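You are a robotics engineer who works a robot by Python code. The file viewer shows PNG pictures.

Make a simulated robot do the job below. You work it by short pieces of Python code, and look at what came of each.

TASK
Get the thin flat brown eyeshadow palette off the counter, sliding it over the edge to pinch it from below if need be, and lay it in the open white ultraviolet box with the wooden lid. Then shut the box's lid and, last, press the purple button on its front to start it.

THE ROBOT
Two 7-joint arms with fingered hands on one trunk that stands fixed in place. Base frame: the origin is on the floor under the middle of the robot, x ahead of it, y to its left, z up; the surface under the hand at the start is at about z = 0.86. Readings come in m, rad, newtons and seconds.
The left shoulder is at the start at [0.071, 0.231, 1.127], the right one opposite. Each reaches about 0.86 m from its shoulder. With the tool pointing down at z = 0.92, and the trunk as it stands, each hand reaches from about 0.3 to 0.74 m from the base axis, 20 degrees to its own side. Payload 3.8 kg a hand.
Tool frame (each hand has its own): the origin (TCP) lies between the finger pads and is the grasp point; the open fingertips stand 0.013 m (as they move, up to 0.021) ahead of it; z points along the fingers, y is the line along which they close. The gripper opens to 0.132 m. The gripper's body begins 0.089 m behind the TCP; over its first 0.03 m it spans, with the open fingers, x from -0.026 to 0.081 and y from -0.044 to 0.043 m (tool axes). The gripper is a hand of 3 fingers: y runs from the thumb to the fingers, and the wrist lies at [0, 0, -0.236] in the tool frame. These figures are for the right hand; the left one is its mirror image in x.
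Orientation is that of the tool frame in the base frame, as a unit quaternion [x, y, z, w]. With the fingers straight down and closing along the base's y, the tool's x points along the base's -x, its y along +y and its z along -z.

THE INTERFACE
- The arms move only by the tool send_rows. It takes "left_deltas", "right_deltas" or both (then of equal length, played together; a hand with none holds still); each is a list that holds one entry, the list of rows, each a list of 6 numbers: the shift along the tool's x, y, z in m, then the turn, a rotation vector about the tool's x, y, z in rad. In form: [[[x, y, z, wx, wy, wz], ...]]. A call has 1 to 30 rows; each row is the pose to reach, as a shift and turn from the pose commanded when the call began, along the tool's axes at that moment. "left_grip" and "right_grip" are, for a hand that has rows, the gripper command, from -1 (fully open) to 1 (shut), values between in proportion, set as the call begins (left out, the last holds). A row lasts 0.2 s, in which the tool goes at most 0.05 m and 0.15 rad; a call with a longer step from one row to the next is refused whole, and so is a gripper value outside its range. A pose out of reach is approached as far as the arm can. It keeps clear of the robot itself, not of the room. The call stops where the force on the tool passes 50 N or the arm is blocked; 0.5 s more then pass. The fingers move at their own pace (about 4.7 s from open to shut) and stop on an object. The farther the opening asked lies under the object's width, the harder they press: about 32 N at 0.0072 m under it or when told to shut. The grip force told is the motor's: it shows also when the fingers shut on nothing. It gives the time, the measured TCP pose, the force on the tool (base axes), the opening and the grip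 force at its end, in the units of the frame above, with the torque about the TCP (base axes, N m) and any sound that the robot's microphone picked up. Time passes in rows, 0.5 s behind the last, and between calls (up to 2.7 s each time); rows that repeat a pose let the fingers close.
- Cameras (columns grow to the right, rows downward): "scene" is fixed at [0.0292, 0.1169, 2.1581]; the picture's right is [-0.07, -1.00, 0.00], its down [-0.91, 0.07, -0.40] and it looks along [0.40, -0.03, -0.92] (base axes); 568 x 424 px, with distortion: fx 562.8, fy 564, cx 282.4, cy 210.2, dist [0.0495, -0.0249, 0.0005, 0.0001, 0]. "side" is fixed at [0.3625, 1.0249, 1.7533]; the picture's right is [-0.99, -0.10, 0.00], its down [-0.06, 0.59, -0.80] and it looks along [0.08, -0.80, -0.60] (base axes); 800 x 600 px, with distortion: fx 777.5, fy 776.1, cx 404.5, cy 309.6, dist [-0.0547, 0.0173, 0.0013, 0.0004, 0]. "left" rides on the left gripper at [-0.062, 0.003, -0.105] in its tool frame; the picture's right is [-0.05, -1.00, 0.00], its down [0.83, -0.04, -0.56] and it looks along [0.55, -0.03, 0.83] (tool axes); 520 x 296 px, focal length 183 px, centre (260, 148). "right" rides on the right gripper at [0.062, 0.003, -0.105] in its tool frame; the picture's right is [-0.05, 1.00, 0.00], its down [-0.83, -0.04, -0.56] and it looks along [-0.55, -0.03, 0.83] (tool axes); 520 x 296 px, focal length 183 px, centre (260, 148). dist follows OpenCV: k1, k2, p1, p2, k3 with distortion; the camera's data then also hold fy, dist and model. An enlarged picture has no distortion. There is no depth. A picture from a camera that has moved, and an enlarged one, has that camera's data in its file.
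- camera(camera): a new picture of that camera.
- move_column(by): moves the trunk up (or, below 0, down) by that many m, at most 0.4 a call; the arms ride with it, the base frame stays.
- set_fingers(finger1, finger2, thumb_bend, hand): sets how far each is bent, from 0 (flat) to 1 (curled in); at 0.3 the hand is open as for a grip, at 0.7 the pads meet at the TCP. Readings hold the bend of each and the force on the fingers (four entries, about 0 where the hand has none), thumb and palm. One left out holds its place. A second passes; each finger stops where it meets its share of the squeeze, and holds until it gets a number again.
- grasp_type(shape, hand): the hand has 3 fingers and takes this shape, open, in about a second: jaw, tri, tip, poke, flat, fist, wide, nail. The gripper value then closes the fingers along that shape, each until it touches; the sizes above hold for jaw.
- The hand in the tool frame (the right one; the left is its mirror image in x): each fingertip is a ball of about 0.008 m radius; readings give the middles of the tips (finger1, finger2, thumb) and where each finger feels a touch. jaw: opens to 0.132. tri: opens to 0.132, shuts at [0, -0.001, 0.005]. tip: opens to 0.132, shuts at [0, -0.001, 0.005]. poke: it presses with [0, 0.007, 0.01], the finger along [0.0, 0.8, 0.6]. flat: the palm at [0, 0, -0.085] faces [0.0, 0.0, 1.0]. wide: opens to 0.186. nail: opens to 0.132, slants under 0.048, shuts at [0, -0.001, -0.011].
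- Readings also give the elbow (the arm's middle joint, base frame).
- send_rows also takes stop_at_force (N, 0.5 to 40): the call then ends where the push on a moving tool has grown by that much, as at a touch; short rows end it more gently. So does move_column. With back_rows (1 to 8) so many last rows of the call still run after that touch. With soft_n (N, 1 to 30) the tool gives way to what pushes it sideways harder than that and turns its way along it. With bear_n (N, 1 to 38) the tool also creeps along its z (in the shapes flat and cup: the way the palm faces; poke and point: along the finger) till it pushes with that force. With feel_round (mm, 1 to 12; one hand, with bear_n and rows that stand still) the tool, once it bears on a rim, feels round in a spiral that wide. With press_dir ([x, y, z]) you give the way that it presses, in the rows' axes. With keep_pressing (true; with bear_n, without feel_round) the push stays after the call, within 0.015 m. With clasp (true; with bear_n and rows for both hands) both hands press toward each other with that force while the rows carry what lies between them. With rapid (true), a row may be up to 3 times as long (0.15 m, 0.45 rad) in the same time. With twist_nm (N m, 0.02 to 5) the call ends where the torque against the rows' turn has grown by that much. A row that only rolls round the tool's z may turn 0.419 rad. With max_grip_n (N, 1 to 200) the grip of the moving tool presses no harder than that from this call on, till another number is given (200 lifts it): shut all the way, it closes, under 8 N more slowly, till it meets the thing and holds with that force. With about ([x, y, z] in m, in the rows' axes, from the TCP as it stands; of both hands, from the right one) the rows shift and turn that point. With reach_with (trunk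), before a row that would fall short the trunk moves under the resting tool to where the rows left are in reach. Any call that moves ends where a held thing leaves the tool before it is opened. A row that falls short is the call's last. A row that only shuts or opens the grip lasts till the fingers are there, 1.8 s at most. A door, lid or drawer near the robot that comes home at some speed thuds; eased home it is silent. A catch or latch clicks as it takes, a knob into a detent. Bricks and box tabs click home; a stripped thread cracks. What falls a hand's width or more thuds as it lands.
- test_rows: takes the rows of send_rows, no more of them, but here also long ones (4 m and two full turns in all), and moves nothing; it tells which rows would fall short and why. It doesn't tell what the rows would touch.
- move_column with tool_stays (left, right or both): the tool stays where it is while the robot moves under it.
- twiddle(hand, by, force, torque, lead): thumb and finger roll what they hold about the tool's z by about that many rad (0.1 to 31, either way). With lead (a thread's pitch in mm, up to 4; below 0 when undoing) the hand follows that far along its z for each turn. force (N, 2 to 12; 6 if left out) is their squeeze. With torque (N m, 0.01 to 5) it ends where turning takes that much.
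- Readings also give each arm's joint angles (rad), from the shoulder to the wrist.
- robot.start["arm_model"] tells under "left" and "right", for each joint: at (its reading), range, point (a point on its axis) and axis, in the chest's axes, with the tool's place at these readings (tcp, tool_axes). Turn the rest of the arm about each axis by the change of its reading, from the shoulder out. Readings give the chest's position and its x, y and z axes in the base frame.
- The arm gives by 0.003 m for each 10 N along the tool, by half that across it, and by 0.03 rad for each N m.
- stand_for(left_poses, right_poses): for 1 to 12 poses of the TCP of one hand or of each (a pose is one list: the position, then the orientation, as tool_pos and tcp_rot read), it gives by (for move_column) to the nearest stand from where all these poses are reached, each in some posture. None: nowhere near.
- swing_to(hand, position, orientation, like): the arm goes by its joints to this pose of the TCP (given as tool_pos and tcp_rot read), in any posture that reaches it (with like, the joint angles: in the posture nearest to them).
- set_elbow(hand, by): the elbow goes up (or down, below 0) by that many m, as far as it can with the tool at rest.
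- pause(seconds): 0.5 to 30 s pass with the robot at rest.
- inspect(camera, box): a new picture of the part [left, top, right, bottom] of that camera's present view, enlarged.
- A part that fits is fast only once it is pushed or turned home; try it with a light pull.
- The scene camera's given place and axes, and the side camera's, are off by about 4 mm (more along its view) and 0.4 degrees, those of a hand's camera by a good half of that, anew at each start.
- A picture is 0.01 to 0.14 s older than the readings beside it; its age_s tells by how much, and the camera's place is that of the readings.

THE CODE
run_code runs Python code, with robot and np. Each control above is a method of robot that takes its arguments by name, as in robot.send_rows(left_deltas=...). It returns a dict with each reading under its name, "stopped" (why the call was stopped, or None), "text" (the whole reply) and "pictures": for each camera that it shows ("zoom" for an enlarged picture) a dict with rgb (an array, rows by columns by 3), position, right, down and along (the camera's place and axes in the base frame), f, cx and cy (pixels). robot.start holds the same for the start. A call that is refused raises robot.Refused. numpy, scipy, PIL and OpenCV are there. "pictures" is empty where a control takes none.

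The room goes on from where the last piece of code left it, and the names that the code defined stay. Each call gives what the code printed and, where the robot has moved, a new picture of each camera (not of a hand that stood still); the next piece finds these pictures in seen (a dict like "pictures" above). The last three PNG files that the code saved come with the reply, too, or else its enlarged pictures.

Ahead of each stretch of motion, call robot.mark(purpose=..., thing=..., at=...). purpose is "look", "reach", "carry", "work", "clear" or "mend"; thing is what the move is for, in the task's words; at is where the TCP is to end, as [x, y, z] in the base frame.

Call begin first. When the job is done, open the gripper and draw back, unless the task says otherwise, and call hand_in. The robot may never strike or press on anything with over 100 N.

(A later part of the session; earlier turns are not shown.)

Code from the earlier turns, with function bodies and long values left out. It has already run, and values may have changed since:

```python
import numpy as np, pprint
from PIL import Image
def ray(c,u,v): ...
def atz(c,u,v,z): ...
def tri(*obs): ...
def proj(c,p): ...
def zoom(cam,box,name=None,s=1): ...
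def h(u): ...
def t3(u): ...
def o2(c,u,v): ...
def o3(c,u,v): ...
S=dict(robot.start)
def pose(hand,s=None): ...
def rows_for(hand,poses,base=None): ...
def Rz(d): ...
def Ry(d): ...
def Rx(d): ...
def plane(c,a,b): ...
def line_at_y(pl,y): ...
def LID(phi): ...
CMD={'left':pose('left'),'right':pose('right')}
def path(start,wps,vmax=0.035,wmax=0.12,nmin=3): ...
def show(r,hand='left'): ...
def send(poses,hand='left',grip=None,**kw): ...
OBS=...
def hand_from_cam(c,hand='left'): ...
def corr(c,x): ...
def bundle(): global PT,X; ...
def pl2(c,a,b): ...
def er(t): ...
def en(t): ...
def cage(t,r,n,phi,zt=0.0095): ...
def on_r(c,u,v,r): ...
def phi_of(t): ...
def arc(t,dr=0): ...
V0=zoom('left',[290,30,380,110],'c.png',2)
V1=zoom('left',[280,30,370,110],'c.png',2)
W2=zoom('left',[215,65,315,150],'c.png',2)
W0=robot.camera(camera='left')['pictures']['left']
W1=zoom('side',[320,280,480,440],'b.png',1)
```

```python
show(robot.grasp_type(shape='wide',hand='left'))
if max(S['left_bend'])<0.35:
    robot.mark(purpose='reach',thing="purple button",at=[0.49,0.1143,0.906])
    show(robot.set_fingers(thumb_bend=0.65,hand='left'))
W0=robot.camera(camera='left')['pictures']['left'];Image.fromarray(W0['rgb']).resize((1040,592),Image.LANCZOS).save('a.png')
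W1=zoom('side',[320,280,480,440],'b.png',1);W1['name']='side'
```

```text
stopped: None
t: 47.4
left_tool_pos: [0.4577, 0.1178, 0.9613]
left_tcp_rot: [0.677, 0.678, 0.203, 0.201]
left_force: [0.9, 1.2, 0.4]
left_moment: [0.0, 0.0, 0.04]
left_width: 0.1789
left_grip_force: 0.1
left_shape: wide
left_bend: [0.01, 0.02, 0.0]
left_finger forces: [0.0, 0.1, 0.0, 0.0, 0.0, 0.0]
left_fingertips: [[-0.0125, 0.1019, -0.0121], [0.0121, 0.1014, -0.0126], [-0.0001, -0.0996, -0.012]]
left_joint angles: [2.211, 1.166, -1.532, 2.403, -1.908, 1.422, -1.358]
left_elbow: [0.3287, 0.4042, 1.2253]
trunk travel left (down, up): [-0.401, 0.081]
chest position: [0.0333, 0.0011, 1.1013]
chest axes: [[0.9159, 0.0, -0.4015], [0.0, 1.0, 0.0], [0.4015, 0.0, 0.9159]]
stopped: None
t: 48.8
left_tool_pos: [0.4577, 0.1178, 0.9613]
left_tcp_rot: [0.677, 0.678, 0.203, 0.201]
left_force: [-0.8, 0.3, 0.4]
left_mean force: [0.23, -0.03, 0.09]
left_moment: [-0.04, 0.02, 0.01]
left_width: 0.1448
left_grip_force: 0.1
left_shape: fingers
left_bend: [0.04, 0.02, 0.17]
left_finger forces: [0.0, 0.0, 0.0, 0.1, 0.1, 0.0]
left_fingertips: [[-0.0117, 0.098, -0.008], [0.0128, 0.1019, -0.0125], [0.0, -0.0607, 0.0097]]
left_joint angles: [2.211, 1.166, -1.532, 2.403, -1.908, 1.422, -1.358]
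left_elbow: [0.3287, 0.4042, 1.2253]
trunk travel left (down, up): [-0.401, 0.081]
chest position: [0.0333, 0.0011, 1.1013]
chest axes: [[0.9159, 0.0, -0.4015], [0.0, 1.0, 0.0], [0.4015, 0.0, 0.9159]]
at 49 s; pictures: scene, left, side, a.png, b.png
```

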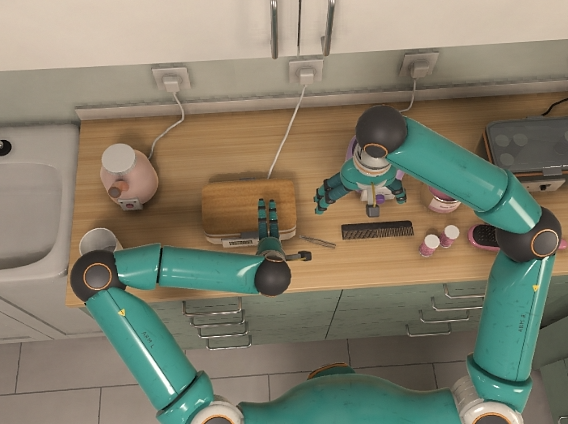

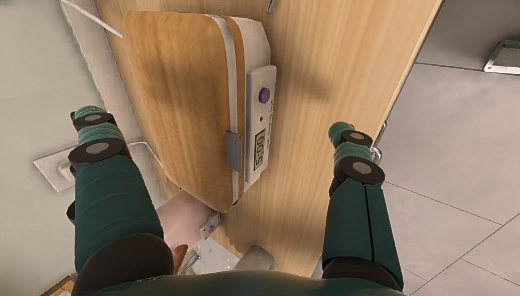

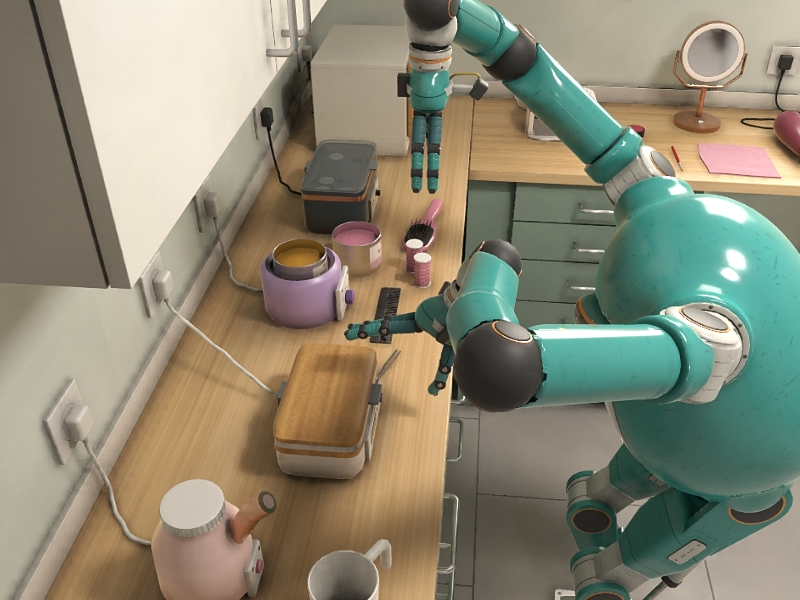

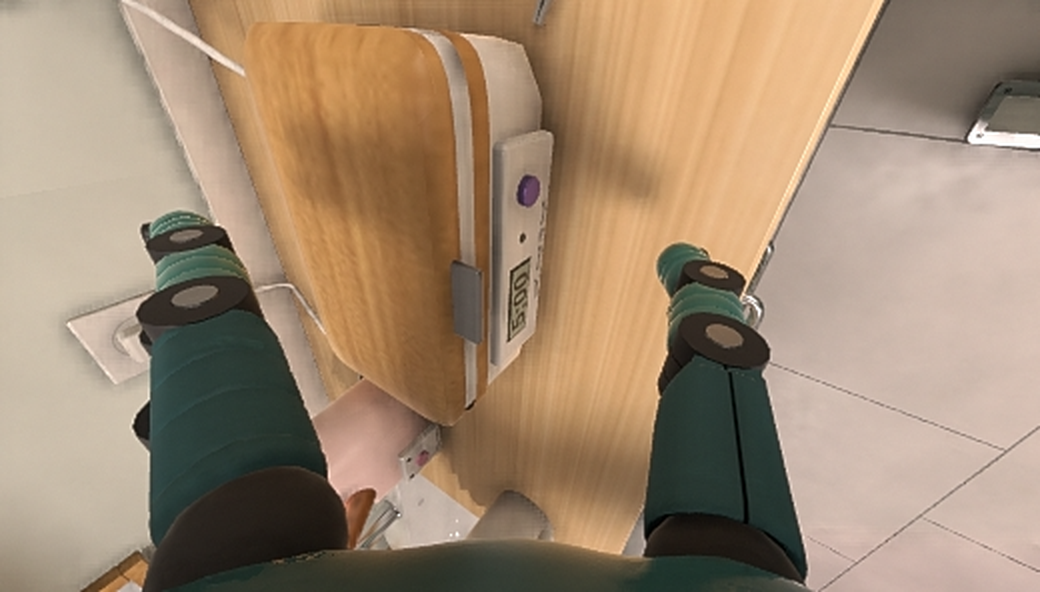

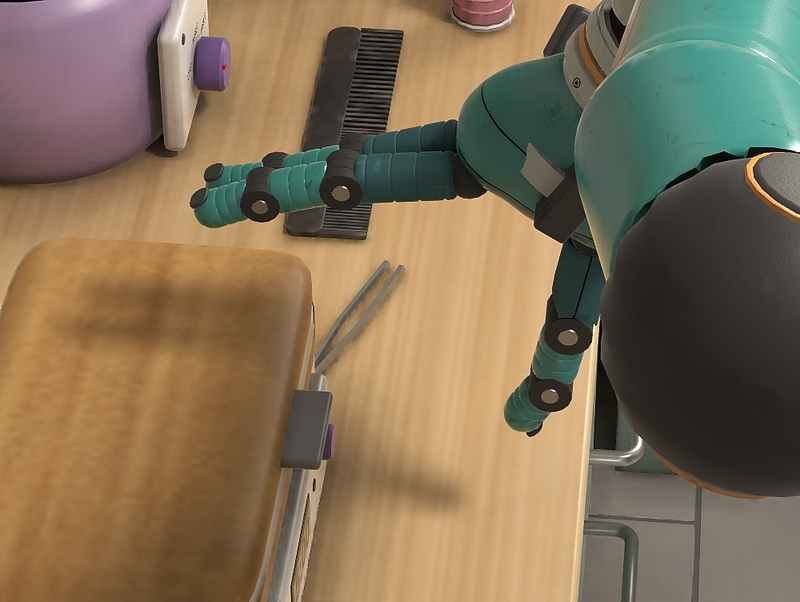

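```python
t=robot.test_rows(left_deltas=[[[0,0,0,0,0,0]]]);print(t['text'])
tips=np.array(t['left fingertips at the last pose, as now bent (base frame)'])
W0=robot.camera(camera='left')['pictures']['left'];Image.fromarray(W0['rgb']).resize((1040,592),Image.LANCZOS).save('a.png')
ph,Rh=hand_from_cam(W0);print(ph,Rh.inv().apply(tips-ph))
W1=zoom('side',[320,280,480,440],'b.png',1);W1['name']='side'
```

```text
every row is in reach
left fingertips at the last pose, as now bent (base frame): [[0.536, 0.105, 1.023], [0.537, 0.129, 1.029], [0.414, 0.117, 0.922]]
[0.4593 0.1172 0.9614] [[-0.0121  0.0979 -0.0098]
 [ 0.0119  0.102  -0.0142]
 [-0.0002 -0.0595  0.0082]]
at 49 s; pictures: scene, side, a.png, b.png
```

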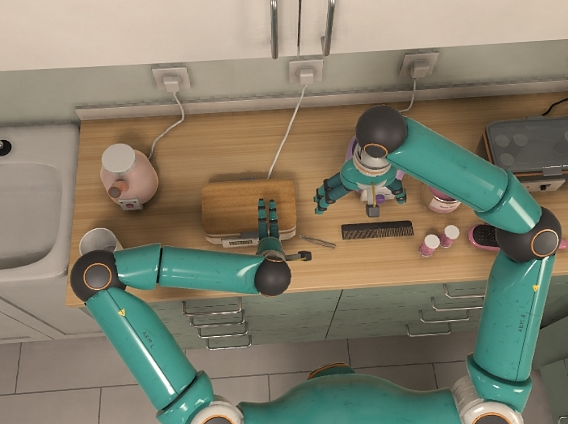

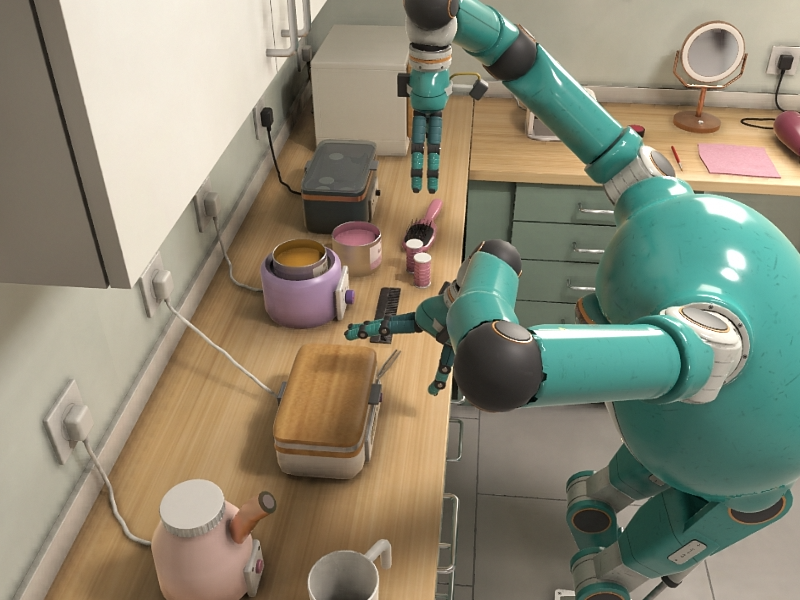

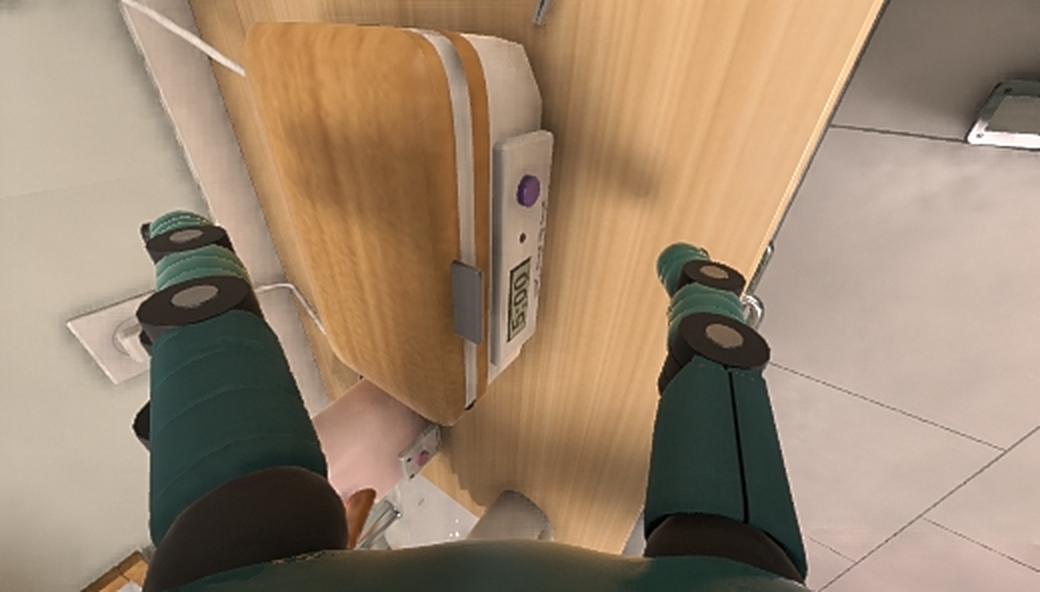

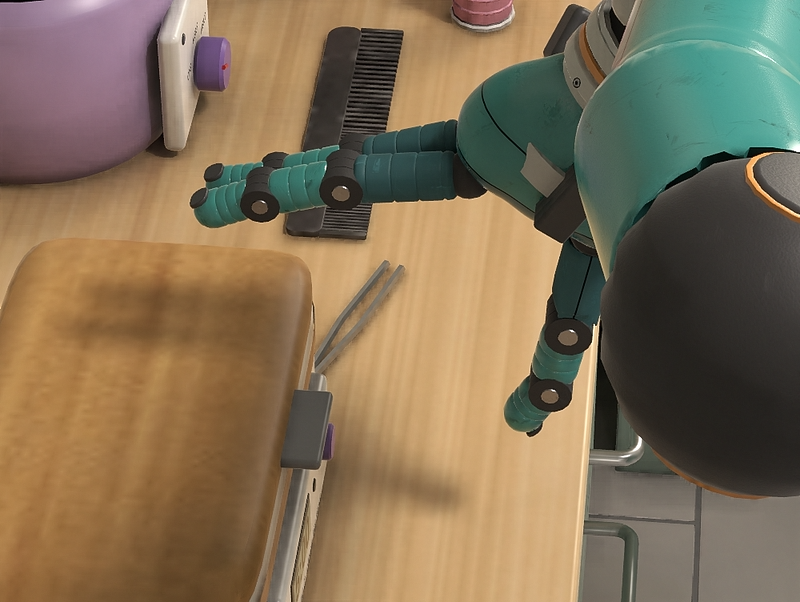

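```python
r=send(path(CMD['left'],[([0.478,0.1143,0.932],LID(35))],vmax=0.009))
W1=zoom('side',[320,300,480,460],'b.png',1);W1['name']='side'
```

```text
stopped: None
t: 50.7
left_tool_pos: [0.4777, 0.1141, 0.9296]
left_tcp_rot: [0.673, 0.675, 0.214, 0.212]
left_force: [-0.5, 0.0, 0.1]
left_moment: [-0.01, -0.04, -0.04]
left_width: 0.135
left_grip_force: 0.0
left_shape: fingers
left_bend: [0.04, 0.02, 0.22]
left_finger forces: [0.0, 0.1, 0.1, 0.0, 0.1, 0.0]
left_fingertips: [[-0.0117, 0.098, -0.008], [0.0128, 0.1019, -0.0125], [0.0001, -0.0499, 0.013]]
left_joint angles: [2.124, 1.122, -1.583, 2.372, -2.068, 1.401, -1.326]
left_elbow: [0.3392, 0.4005, 1.2006]
left joints allow a turn about the tool's z of: [2.094, -4.712]
trunk travel left (down, up): [-0.401, 0.081]
chest position: [0.0333, 0.001, 1.1013]
chest axes: [[0.9159, 0.0, -0.4015], [0.0, 1.0, 0.0001], [0.4015, -0.0001, 0.9159]]
at 51 s; pictures: scene, left, side, b.png
```

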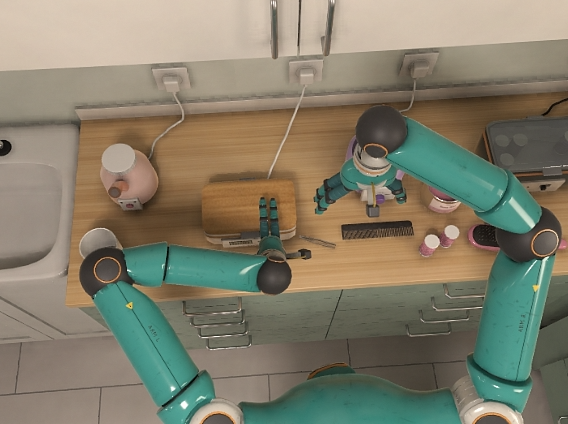

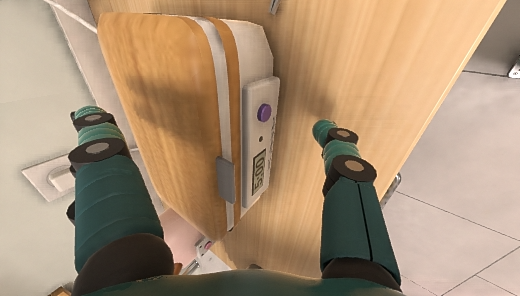

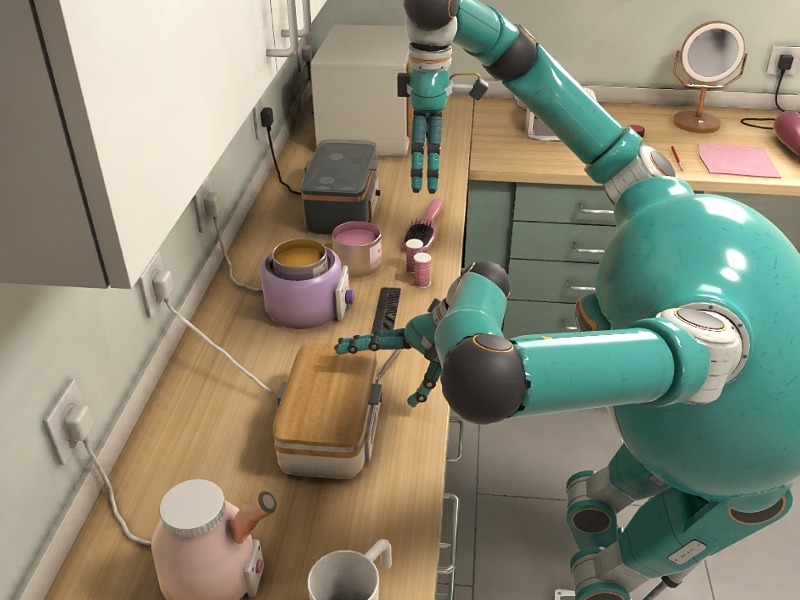

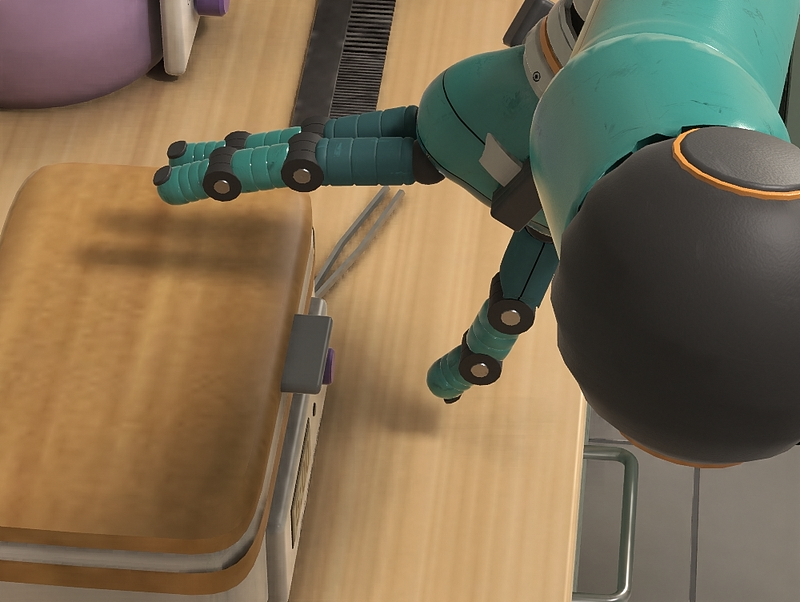

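```python
BT=np.array([0.4935,0.1143,0.8934])
def thumb():
    p,R=pose('left');return p+R.apply(S['left_fingertips'][2])
RB=LID(35)
pre=BT+[-0.020,0,0.001]-RB.apply(S['left_fingertips'][2])
robot.mark(purpose='reach',thing="purple button",at=[float(v) for v in pre])
r=send(path(CMD['left'],[(pre,RB)],vmax=0.014))
print(thumb())
W0=zoom('left',[220,60,400,200],'a.png',2)
```

```text
stopped: None
t: 52.2
left_tool_pos: [0.5077, 0.1154, 0.9315]
left_tcp_rot: [0.673, 0.676, 0.214, 0.213]
left_force: [-0.5, 0.0, -0.2]
left_moment: [-0.01, -0.03, -0.03]
left_width: 0.1312
left_grip_force: 0.0
left_shape: fingers
left_bend: [0.04, 0.02, 0.27]
left_finger forces: [0.1, 0.0, 0.1, 0.1, 0.0, 0.1]
left_fingertips: [[-0.0117, 0.098, -0.008], [0.0128, 0.1019, -0.0125], [0.0001, -0.0458, 0.0119]]
left_joint angles: [2.114, 1.122, -1.578, 2.272, -2.059, 1.358, -1.414]
left_elbow: [0.3415, 0.4038, 1.1975]
left joints allow a turn about the tool's z of: [1.92, -4.887]
trunk travel left (down, up): [-0.401, 0.081]
chest position: [0.0332, 0.0011, 1.1013]
chest axes: [[0.9159, 0.0, -0.4015], [0.0, 1.0, 0.0], [0.4015, 0.0, 0.9159]]
[0.4771 0.1154 0.8954]
at 52 s; pictures: scene, left, side, a.png
```

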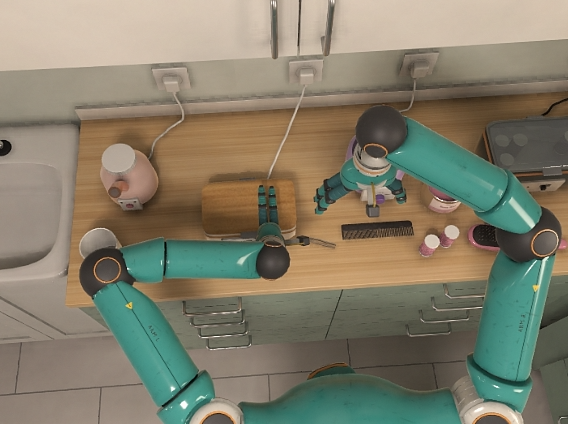

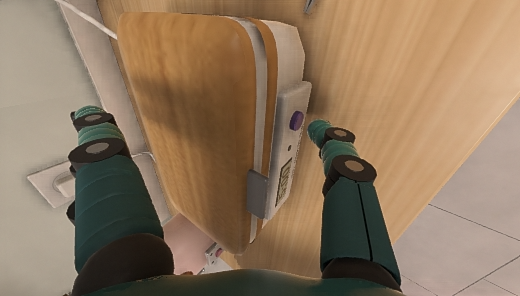

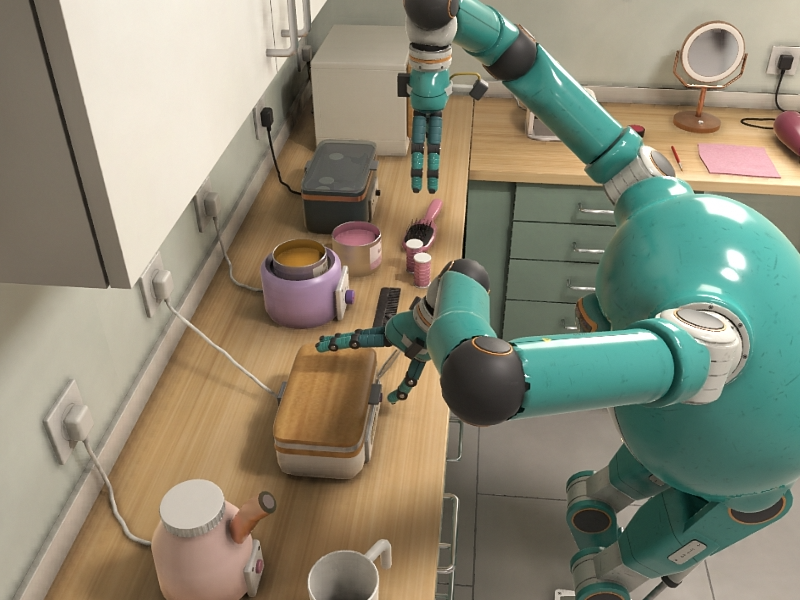

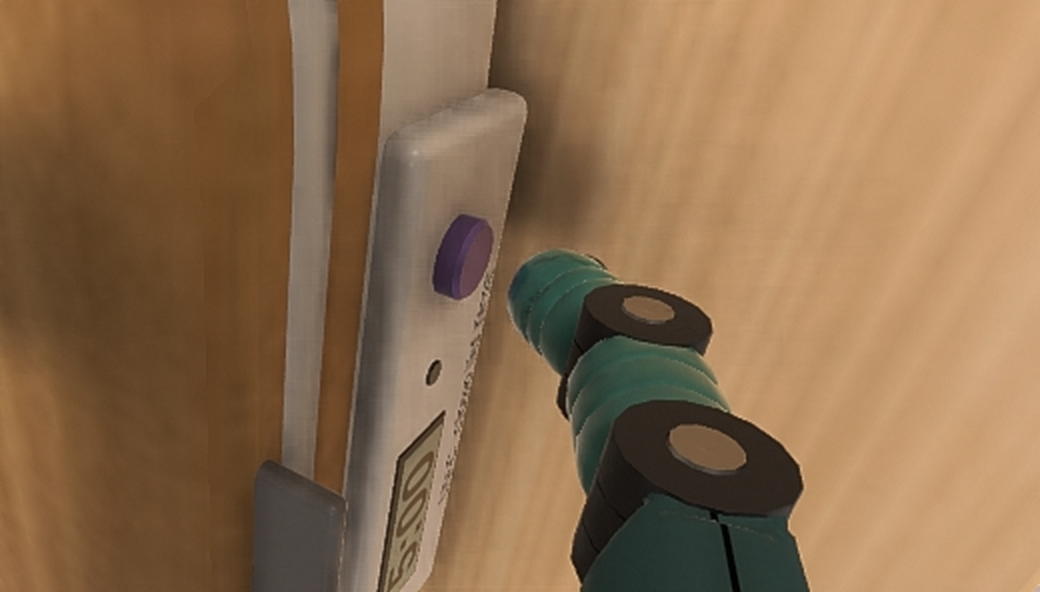

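```python
c0=CMD['left'][0]
pr=[(c0+[dx,-0.001,dz],RB) for dx,dz in ((0.003,-0.002),(0.006,-0.003),(0.008,-0.0033),(0.010,-0.0035),(0.012,-0.0035),(0.014,-0.0035),(0.016,-0.0035),(0.017,-0.0035))]
pr+=[(c0+[0.007,-0.001,-0.0035],RB),(c0+[-0.010,-0.001,0.0],RB)]
robot.mark(purpose='work',thing="purple button",at=[float(v) for v in pr[4][0]])
r=send(pr,stop_at_force=6,back_rows=2)
print(thumb())
W0=zoom('left',[220,60,400,220],'a.png',2)
W1=zoom('side',[265,310,445,490],'b.png',1)
```

```text
stopped: None
t: 55.4
left_tool_pos: [0.4976, 0.1141, 0.9316]
left_tcp_rot: [0.673, 0.676, 0.214, 0.213]
left_force: [-0.5, 0.6, -0.1]
left_moment: [0.03, -0.02, 0.0]
left_width: 0.1308
left_grip_force: 0.1
left_shape: fingers
left_bend: [0.04, 0.02, 0.27]
left_finger forces: [0.0, 0.0, 0.0, 0.1, 0.0, 0.1]
left_fingertips: [[-0.0117, 0.098, -0.008], [0.0128, 0.1019, -0.0125], [0.0001, -0.0458, 0.0119]]
left_joint angles: [2.129, 1.122, -1.587, 2.304, -2.058, 1.368, -1.384]
left_elbow: [0.3423, 0.3996, 1.2032]
left joints allow a turn about the tool's z of: [1.745, -4.712]
trunk travel left (down, up): [-0.401, 0.081]
chest position: [0.033, -0.0005, 1.1017]
chest axes: [[0.9152, 0.0, -0.403], [0.0, 1.0, 0.0], [0.403, 0.0, 0.9152]]
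heard: click
[0.467  0.1141 0.8955]
at 55 s; pictures: scene, left, side, a.png, b.png
```

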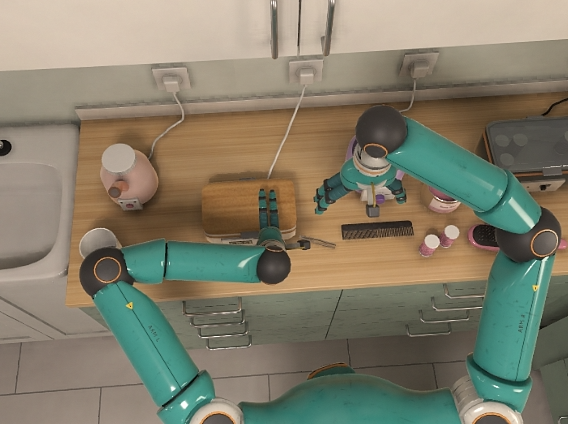

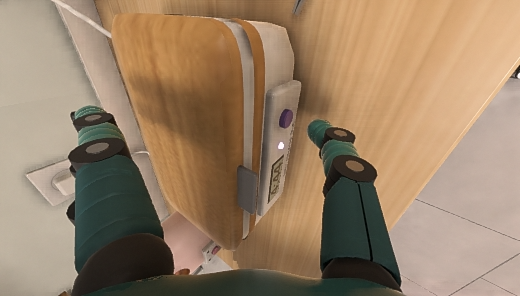

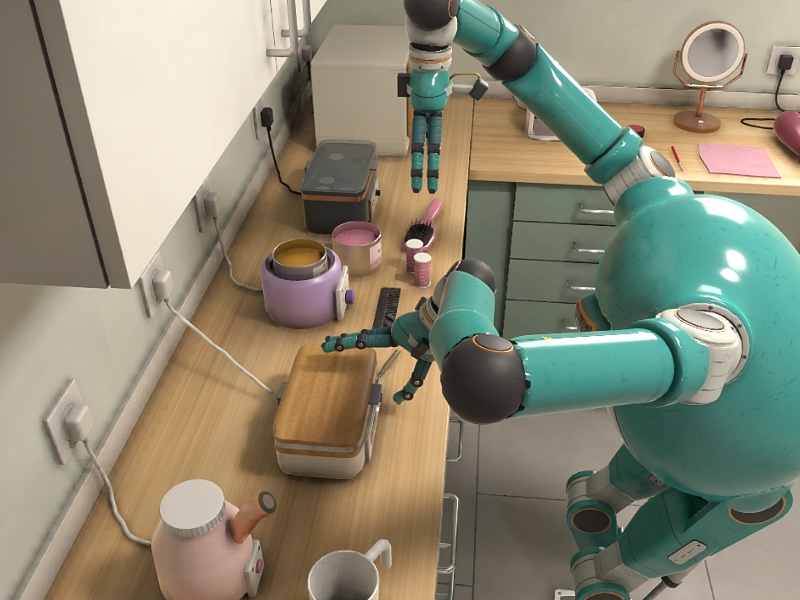

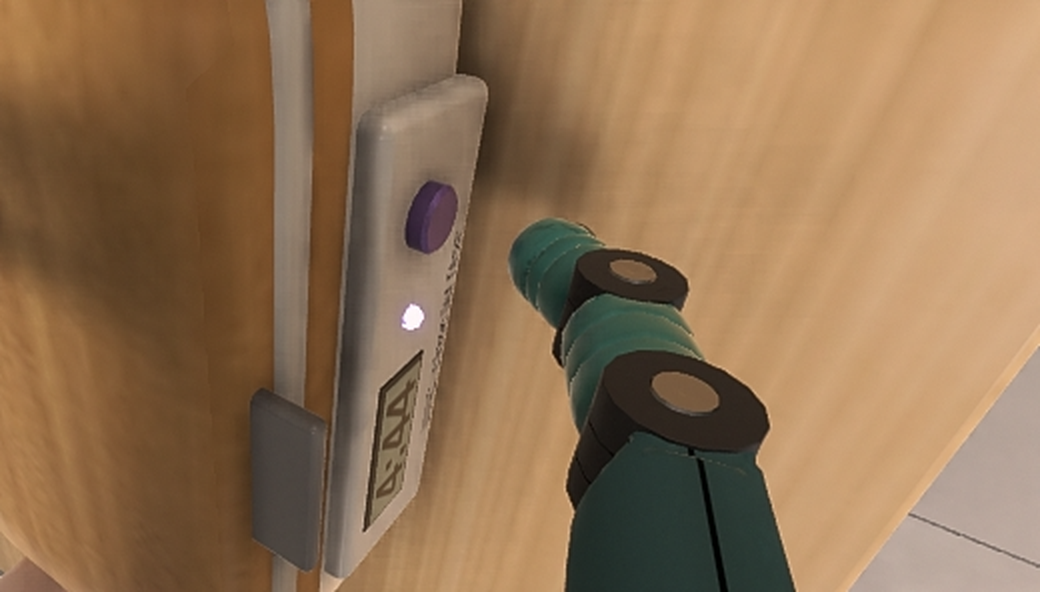

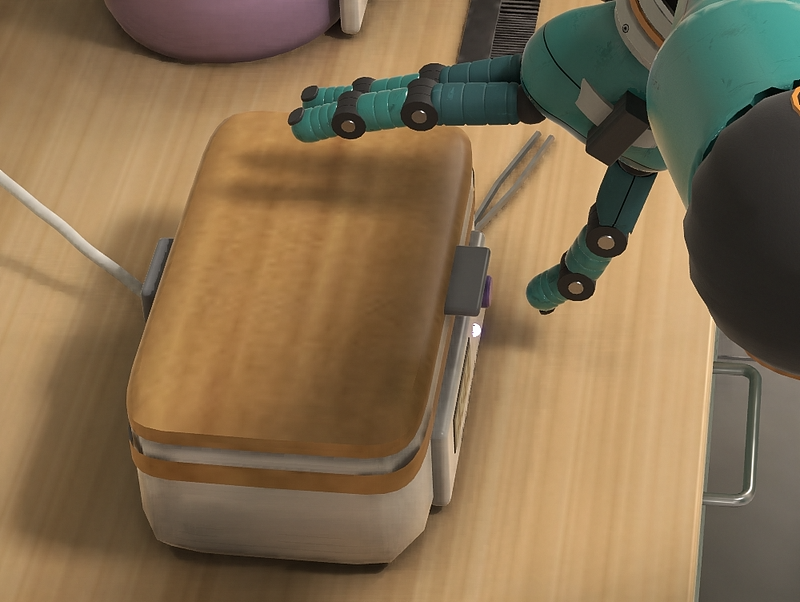

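```python
ps=path(CMD['left'],[([0.472,0.135,0.990],LID(30)),([0.420,0.230,1.085],LID(15))],vmax=0.03)
t=robot.test_rows(left_deltas=rows_for('left',ps,CMD['left']))['text'];print(t)
assert t.startswith('every row')
robot.mark(purpose='clear',thing="ultraviolet box",at=[0.420,0.230,1.085])
r=send(ps,grip=-1)
W0=zoom('scene',[195,165,345,280],'a.png',2)
W1=zoom('side',[265,310,445,490],'b.png',1)
W2=zoom('left',[150,0,330,130],'c.png',2)
```

```text
every row is in reach
left fingertips at the last pose, as now bent (base frame): [[0.513, 0.219, 1.116], [0.516, 0.243, 1.122], [0.379, 0.231, 1.06]]
stopped: None
t: 57.6
left_tool_pos: [0.4195, 0.2318, 1.0814]
left_tcp_rot: [0.7, 0.702, 0.092, 0.093]
left_force: [0.5, -0.1, 0.3]
left_moment: [0.0, 0.0, 0.01]
left_width: 0.185
left_grip_force: 0.2
left_shape: wide
left_bend: [0.01, 0.04, 0.0]
left_finger forces: [0.1, 0.1, 0.0, 0.1, 0.1, 0.0]
left_fingertips: [[-0.0127, 0.1032, -0.013], [0.0129, 0.1004, -0.0115], [0.0007, -0.102, -0.0154]]
left_joint angles: [2.375, 1.569, -1.353, 2.182, -1.222, 1.621, -1.986]
left_elbow: [0.222, 0.4915, 1.2489]
left joints allow a turn about the tool's z of: [1.047, -5.061]
trunk travel left (down, up): [-0.401, 0.081]
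chest position: [0.0331, -0.0003, 1.1013]
chest axes: [[0.9148, -0.0001, -0.4038], [0.0, 1.0, -0.0002], [0.4038, 0.0001, 0.9148]]
at 58 s; pictures: scene, left, side, a.png, b.png, c.png
```

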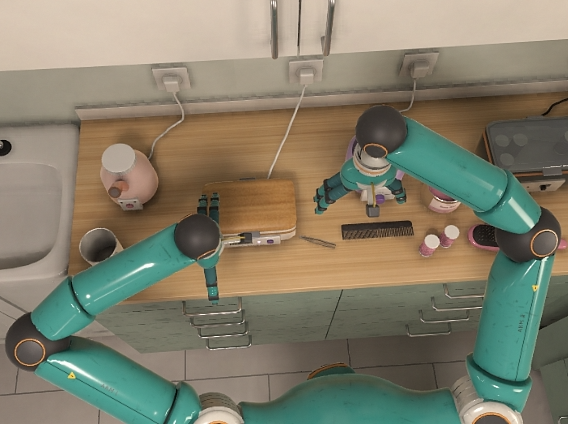

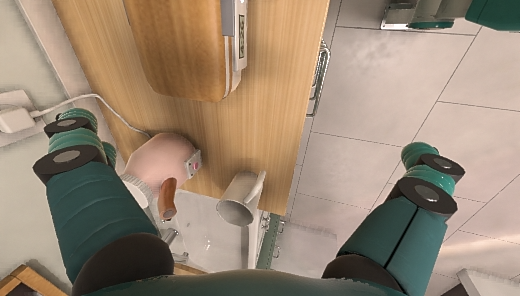

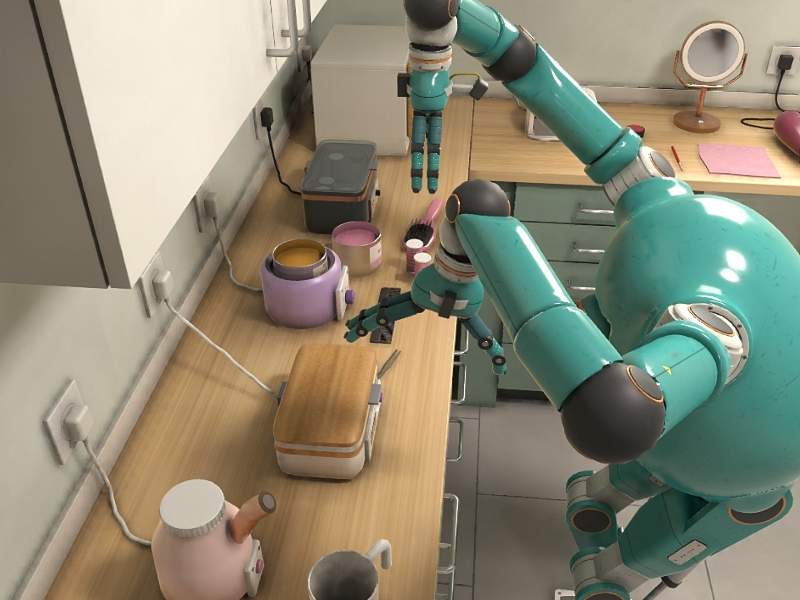

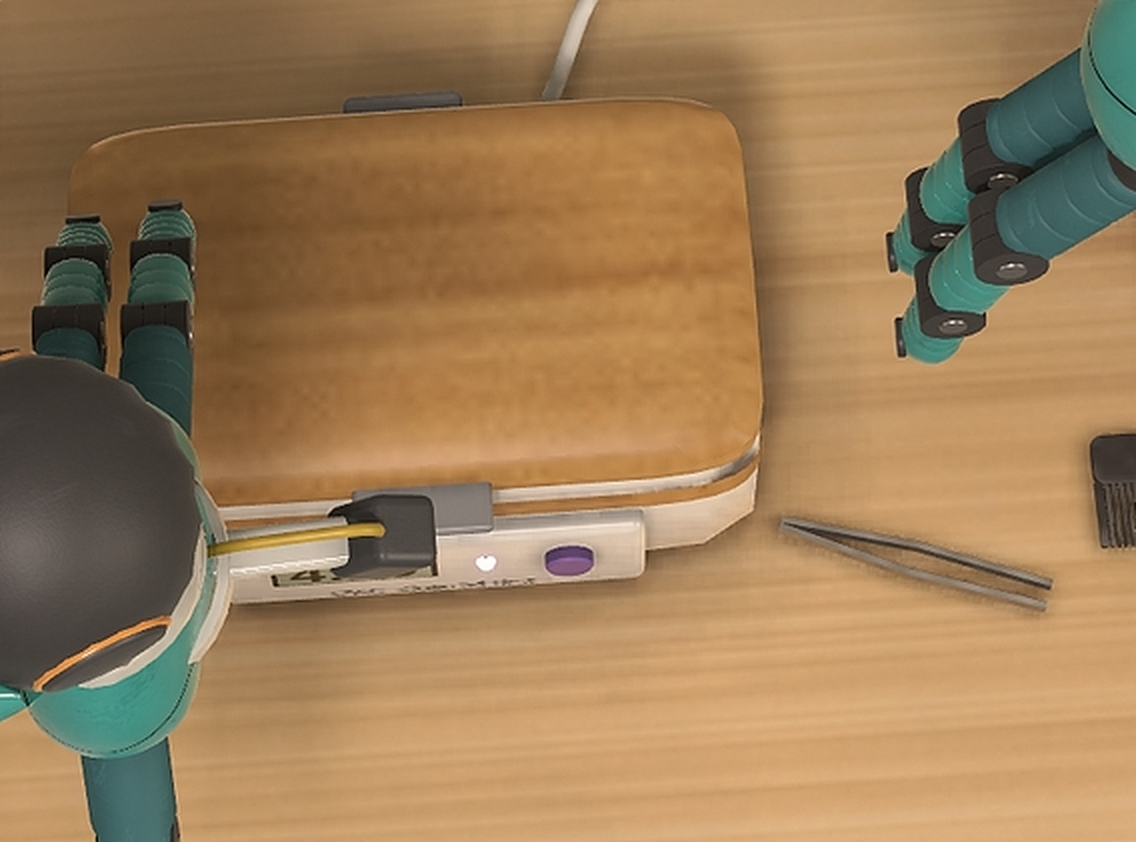

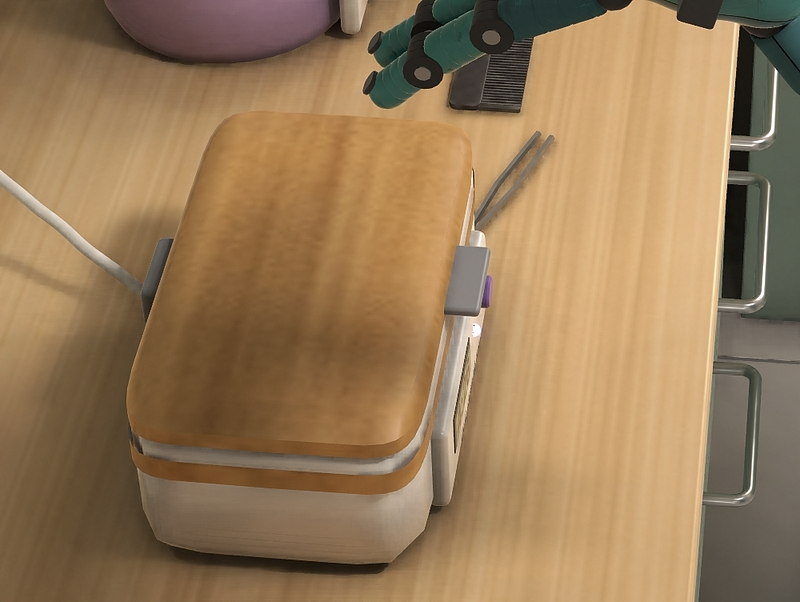

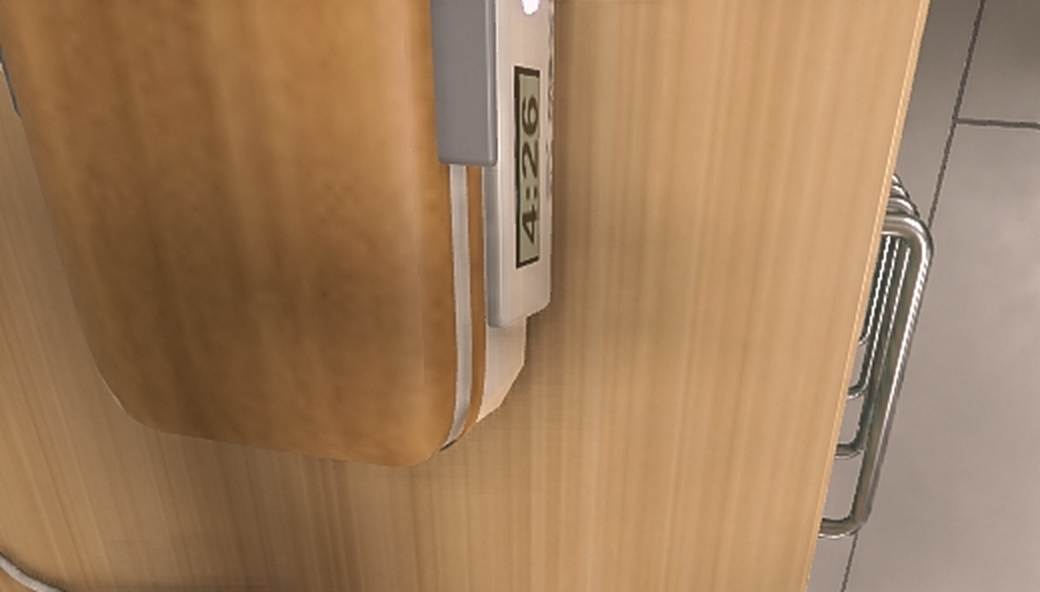

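Request:
hand_in()

```text
Handed in.
```

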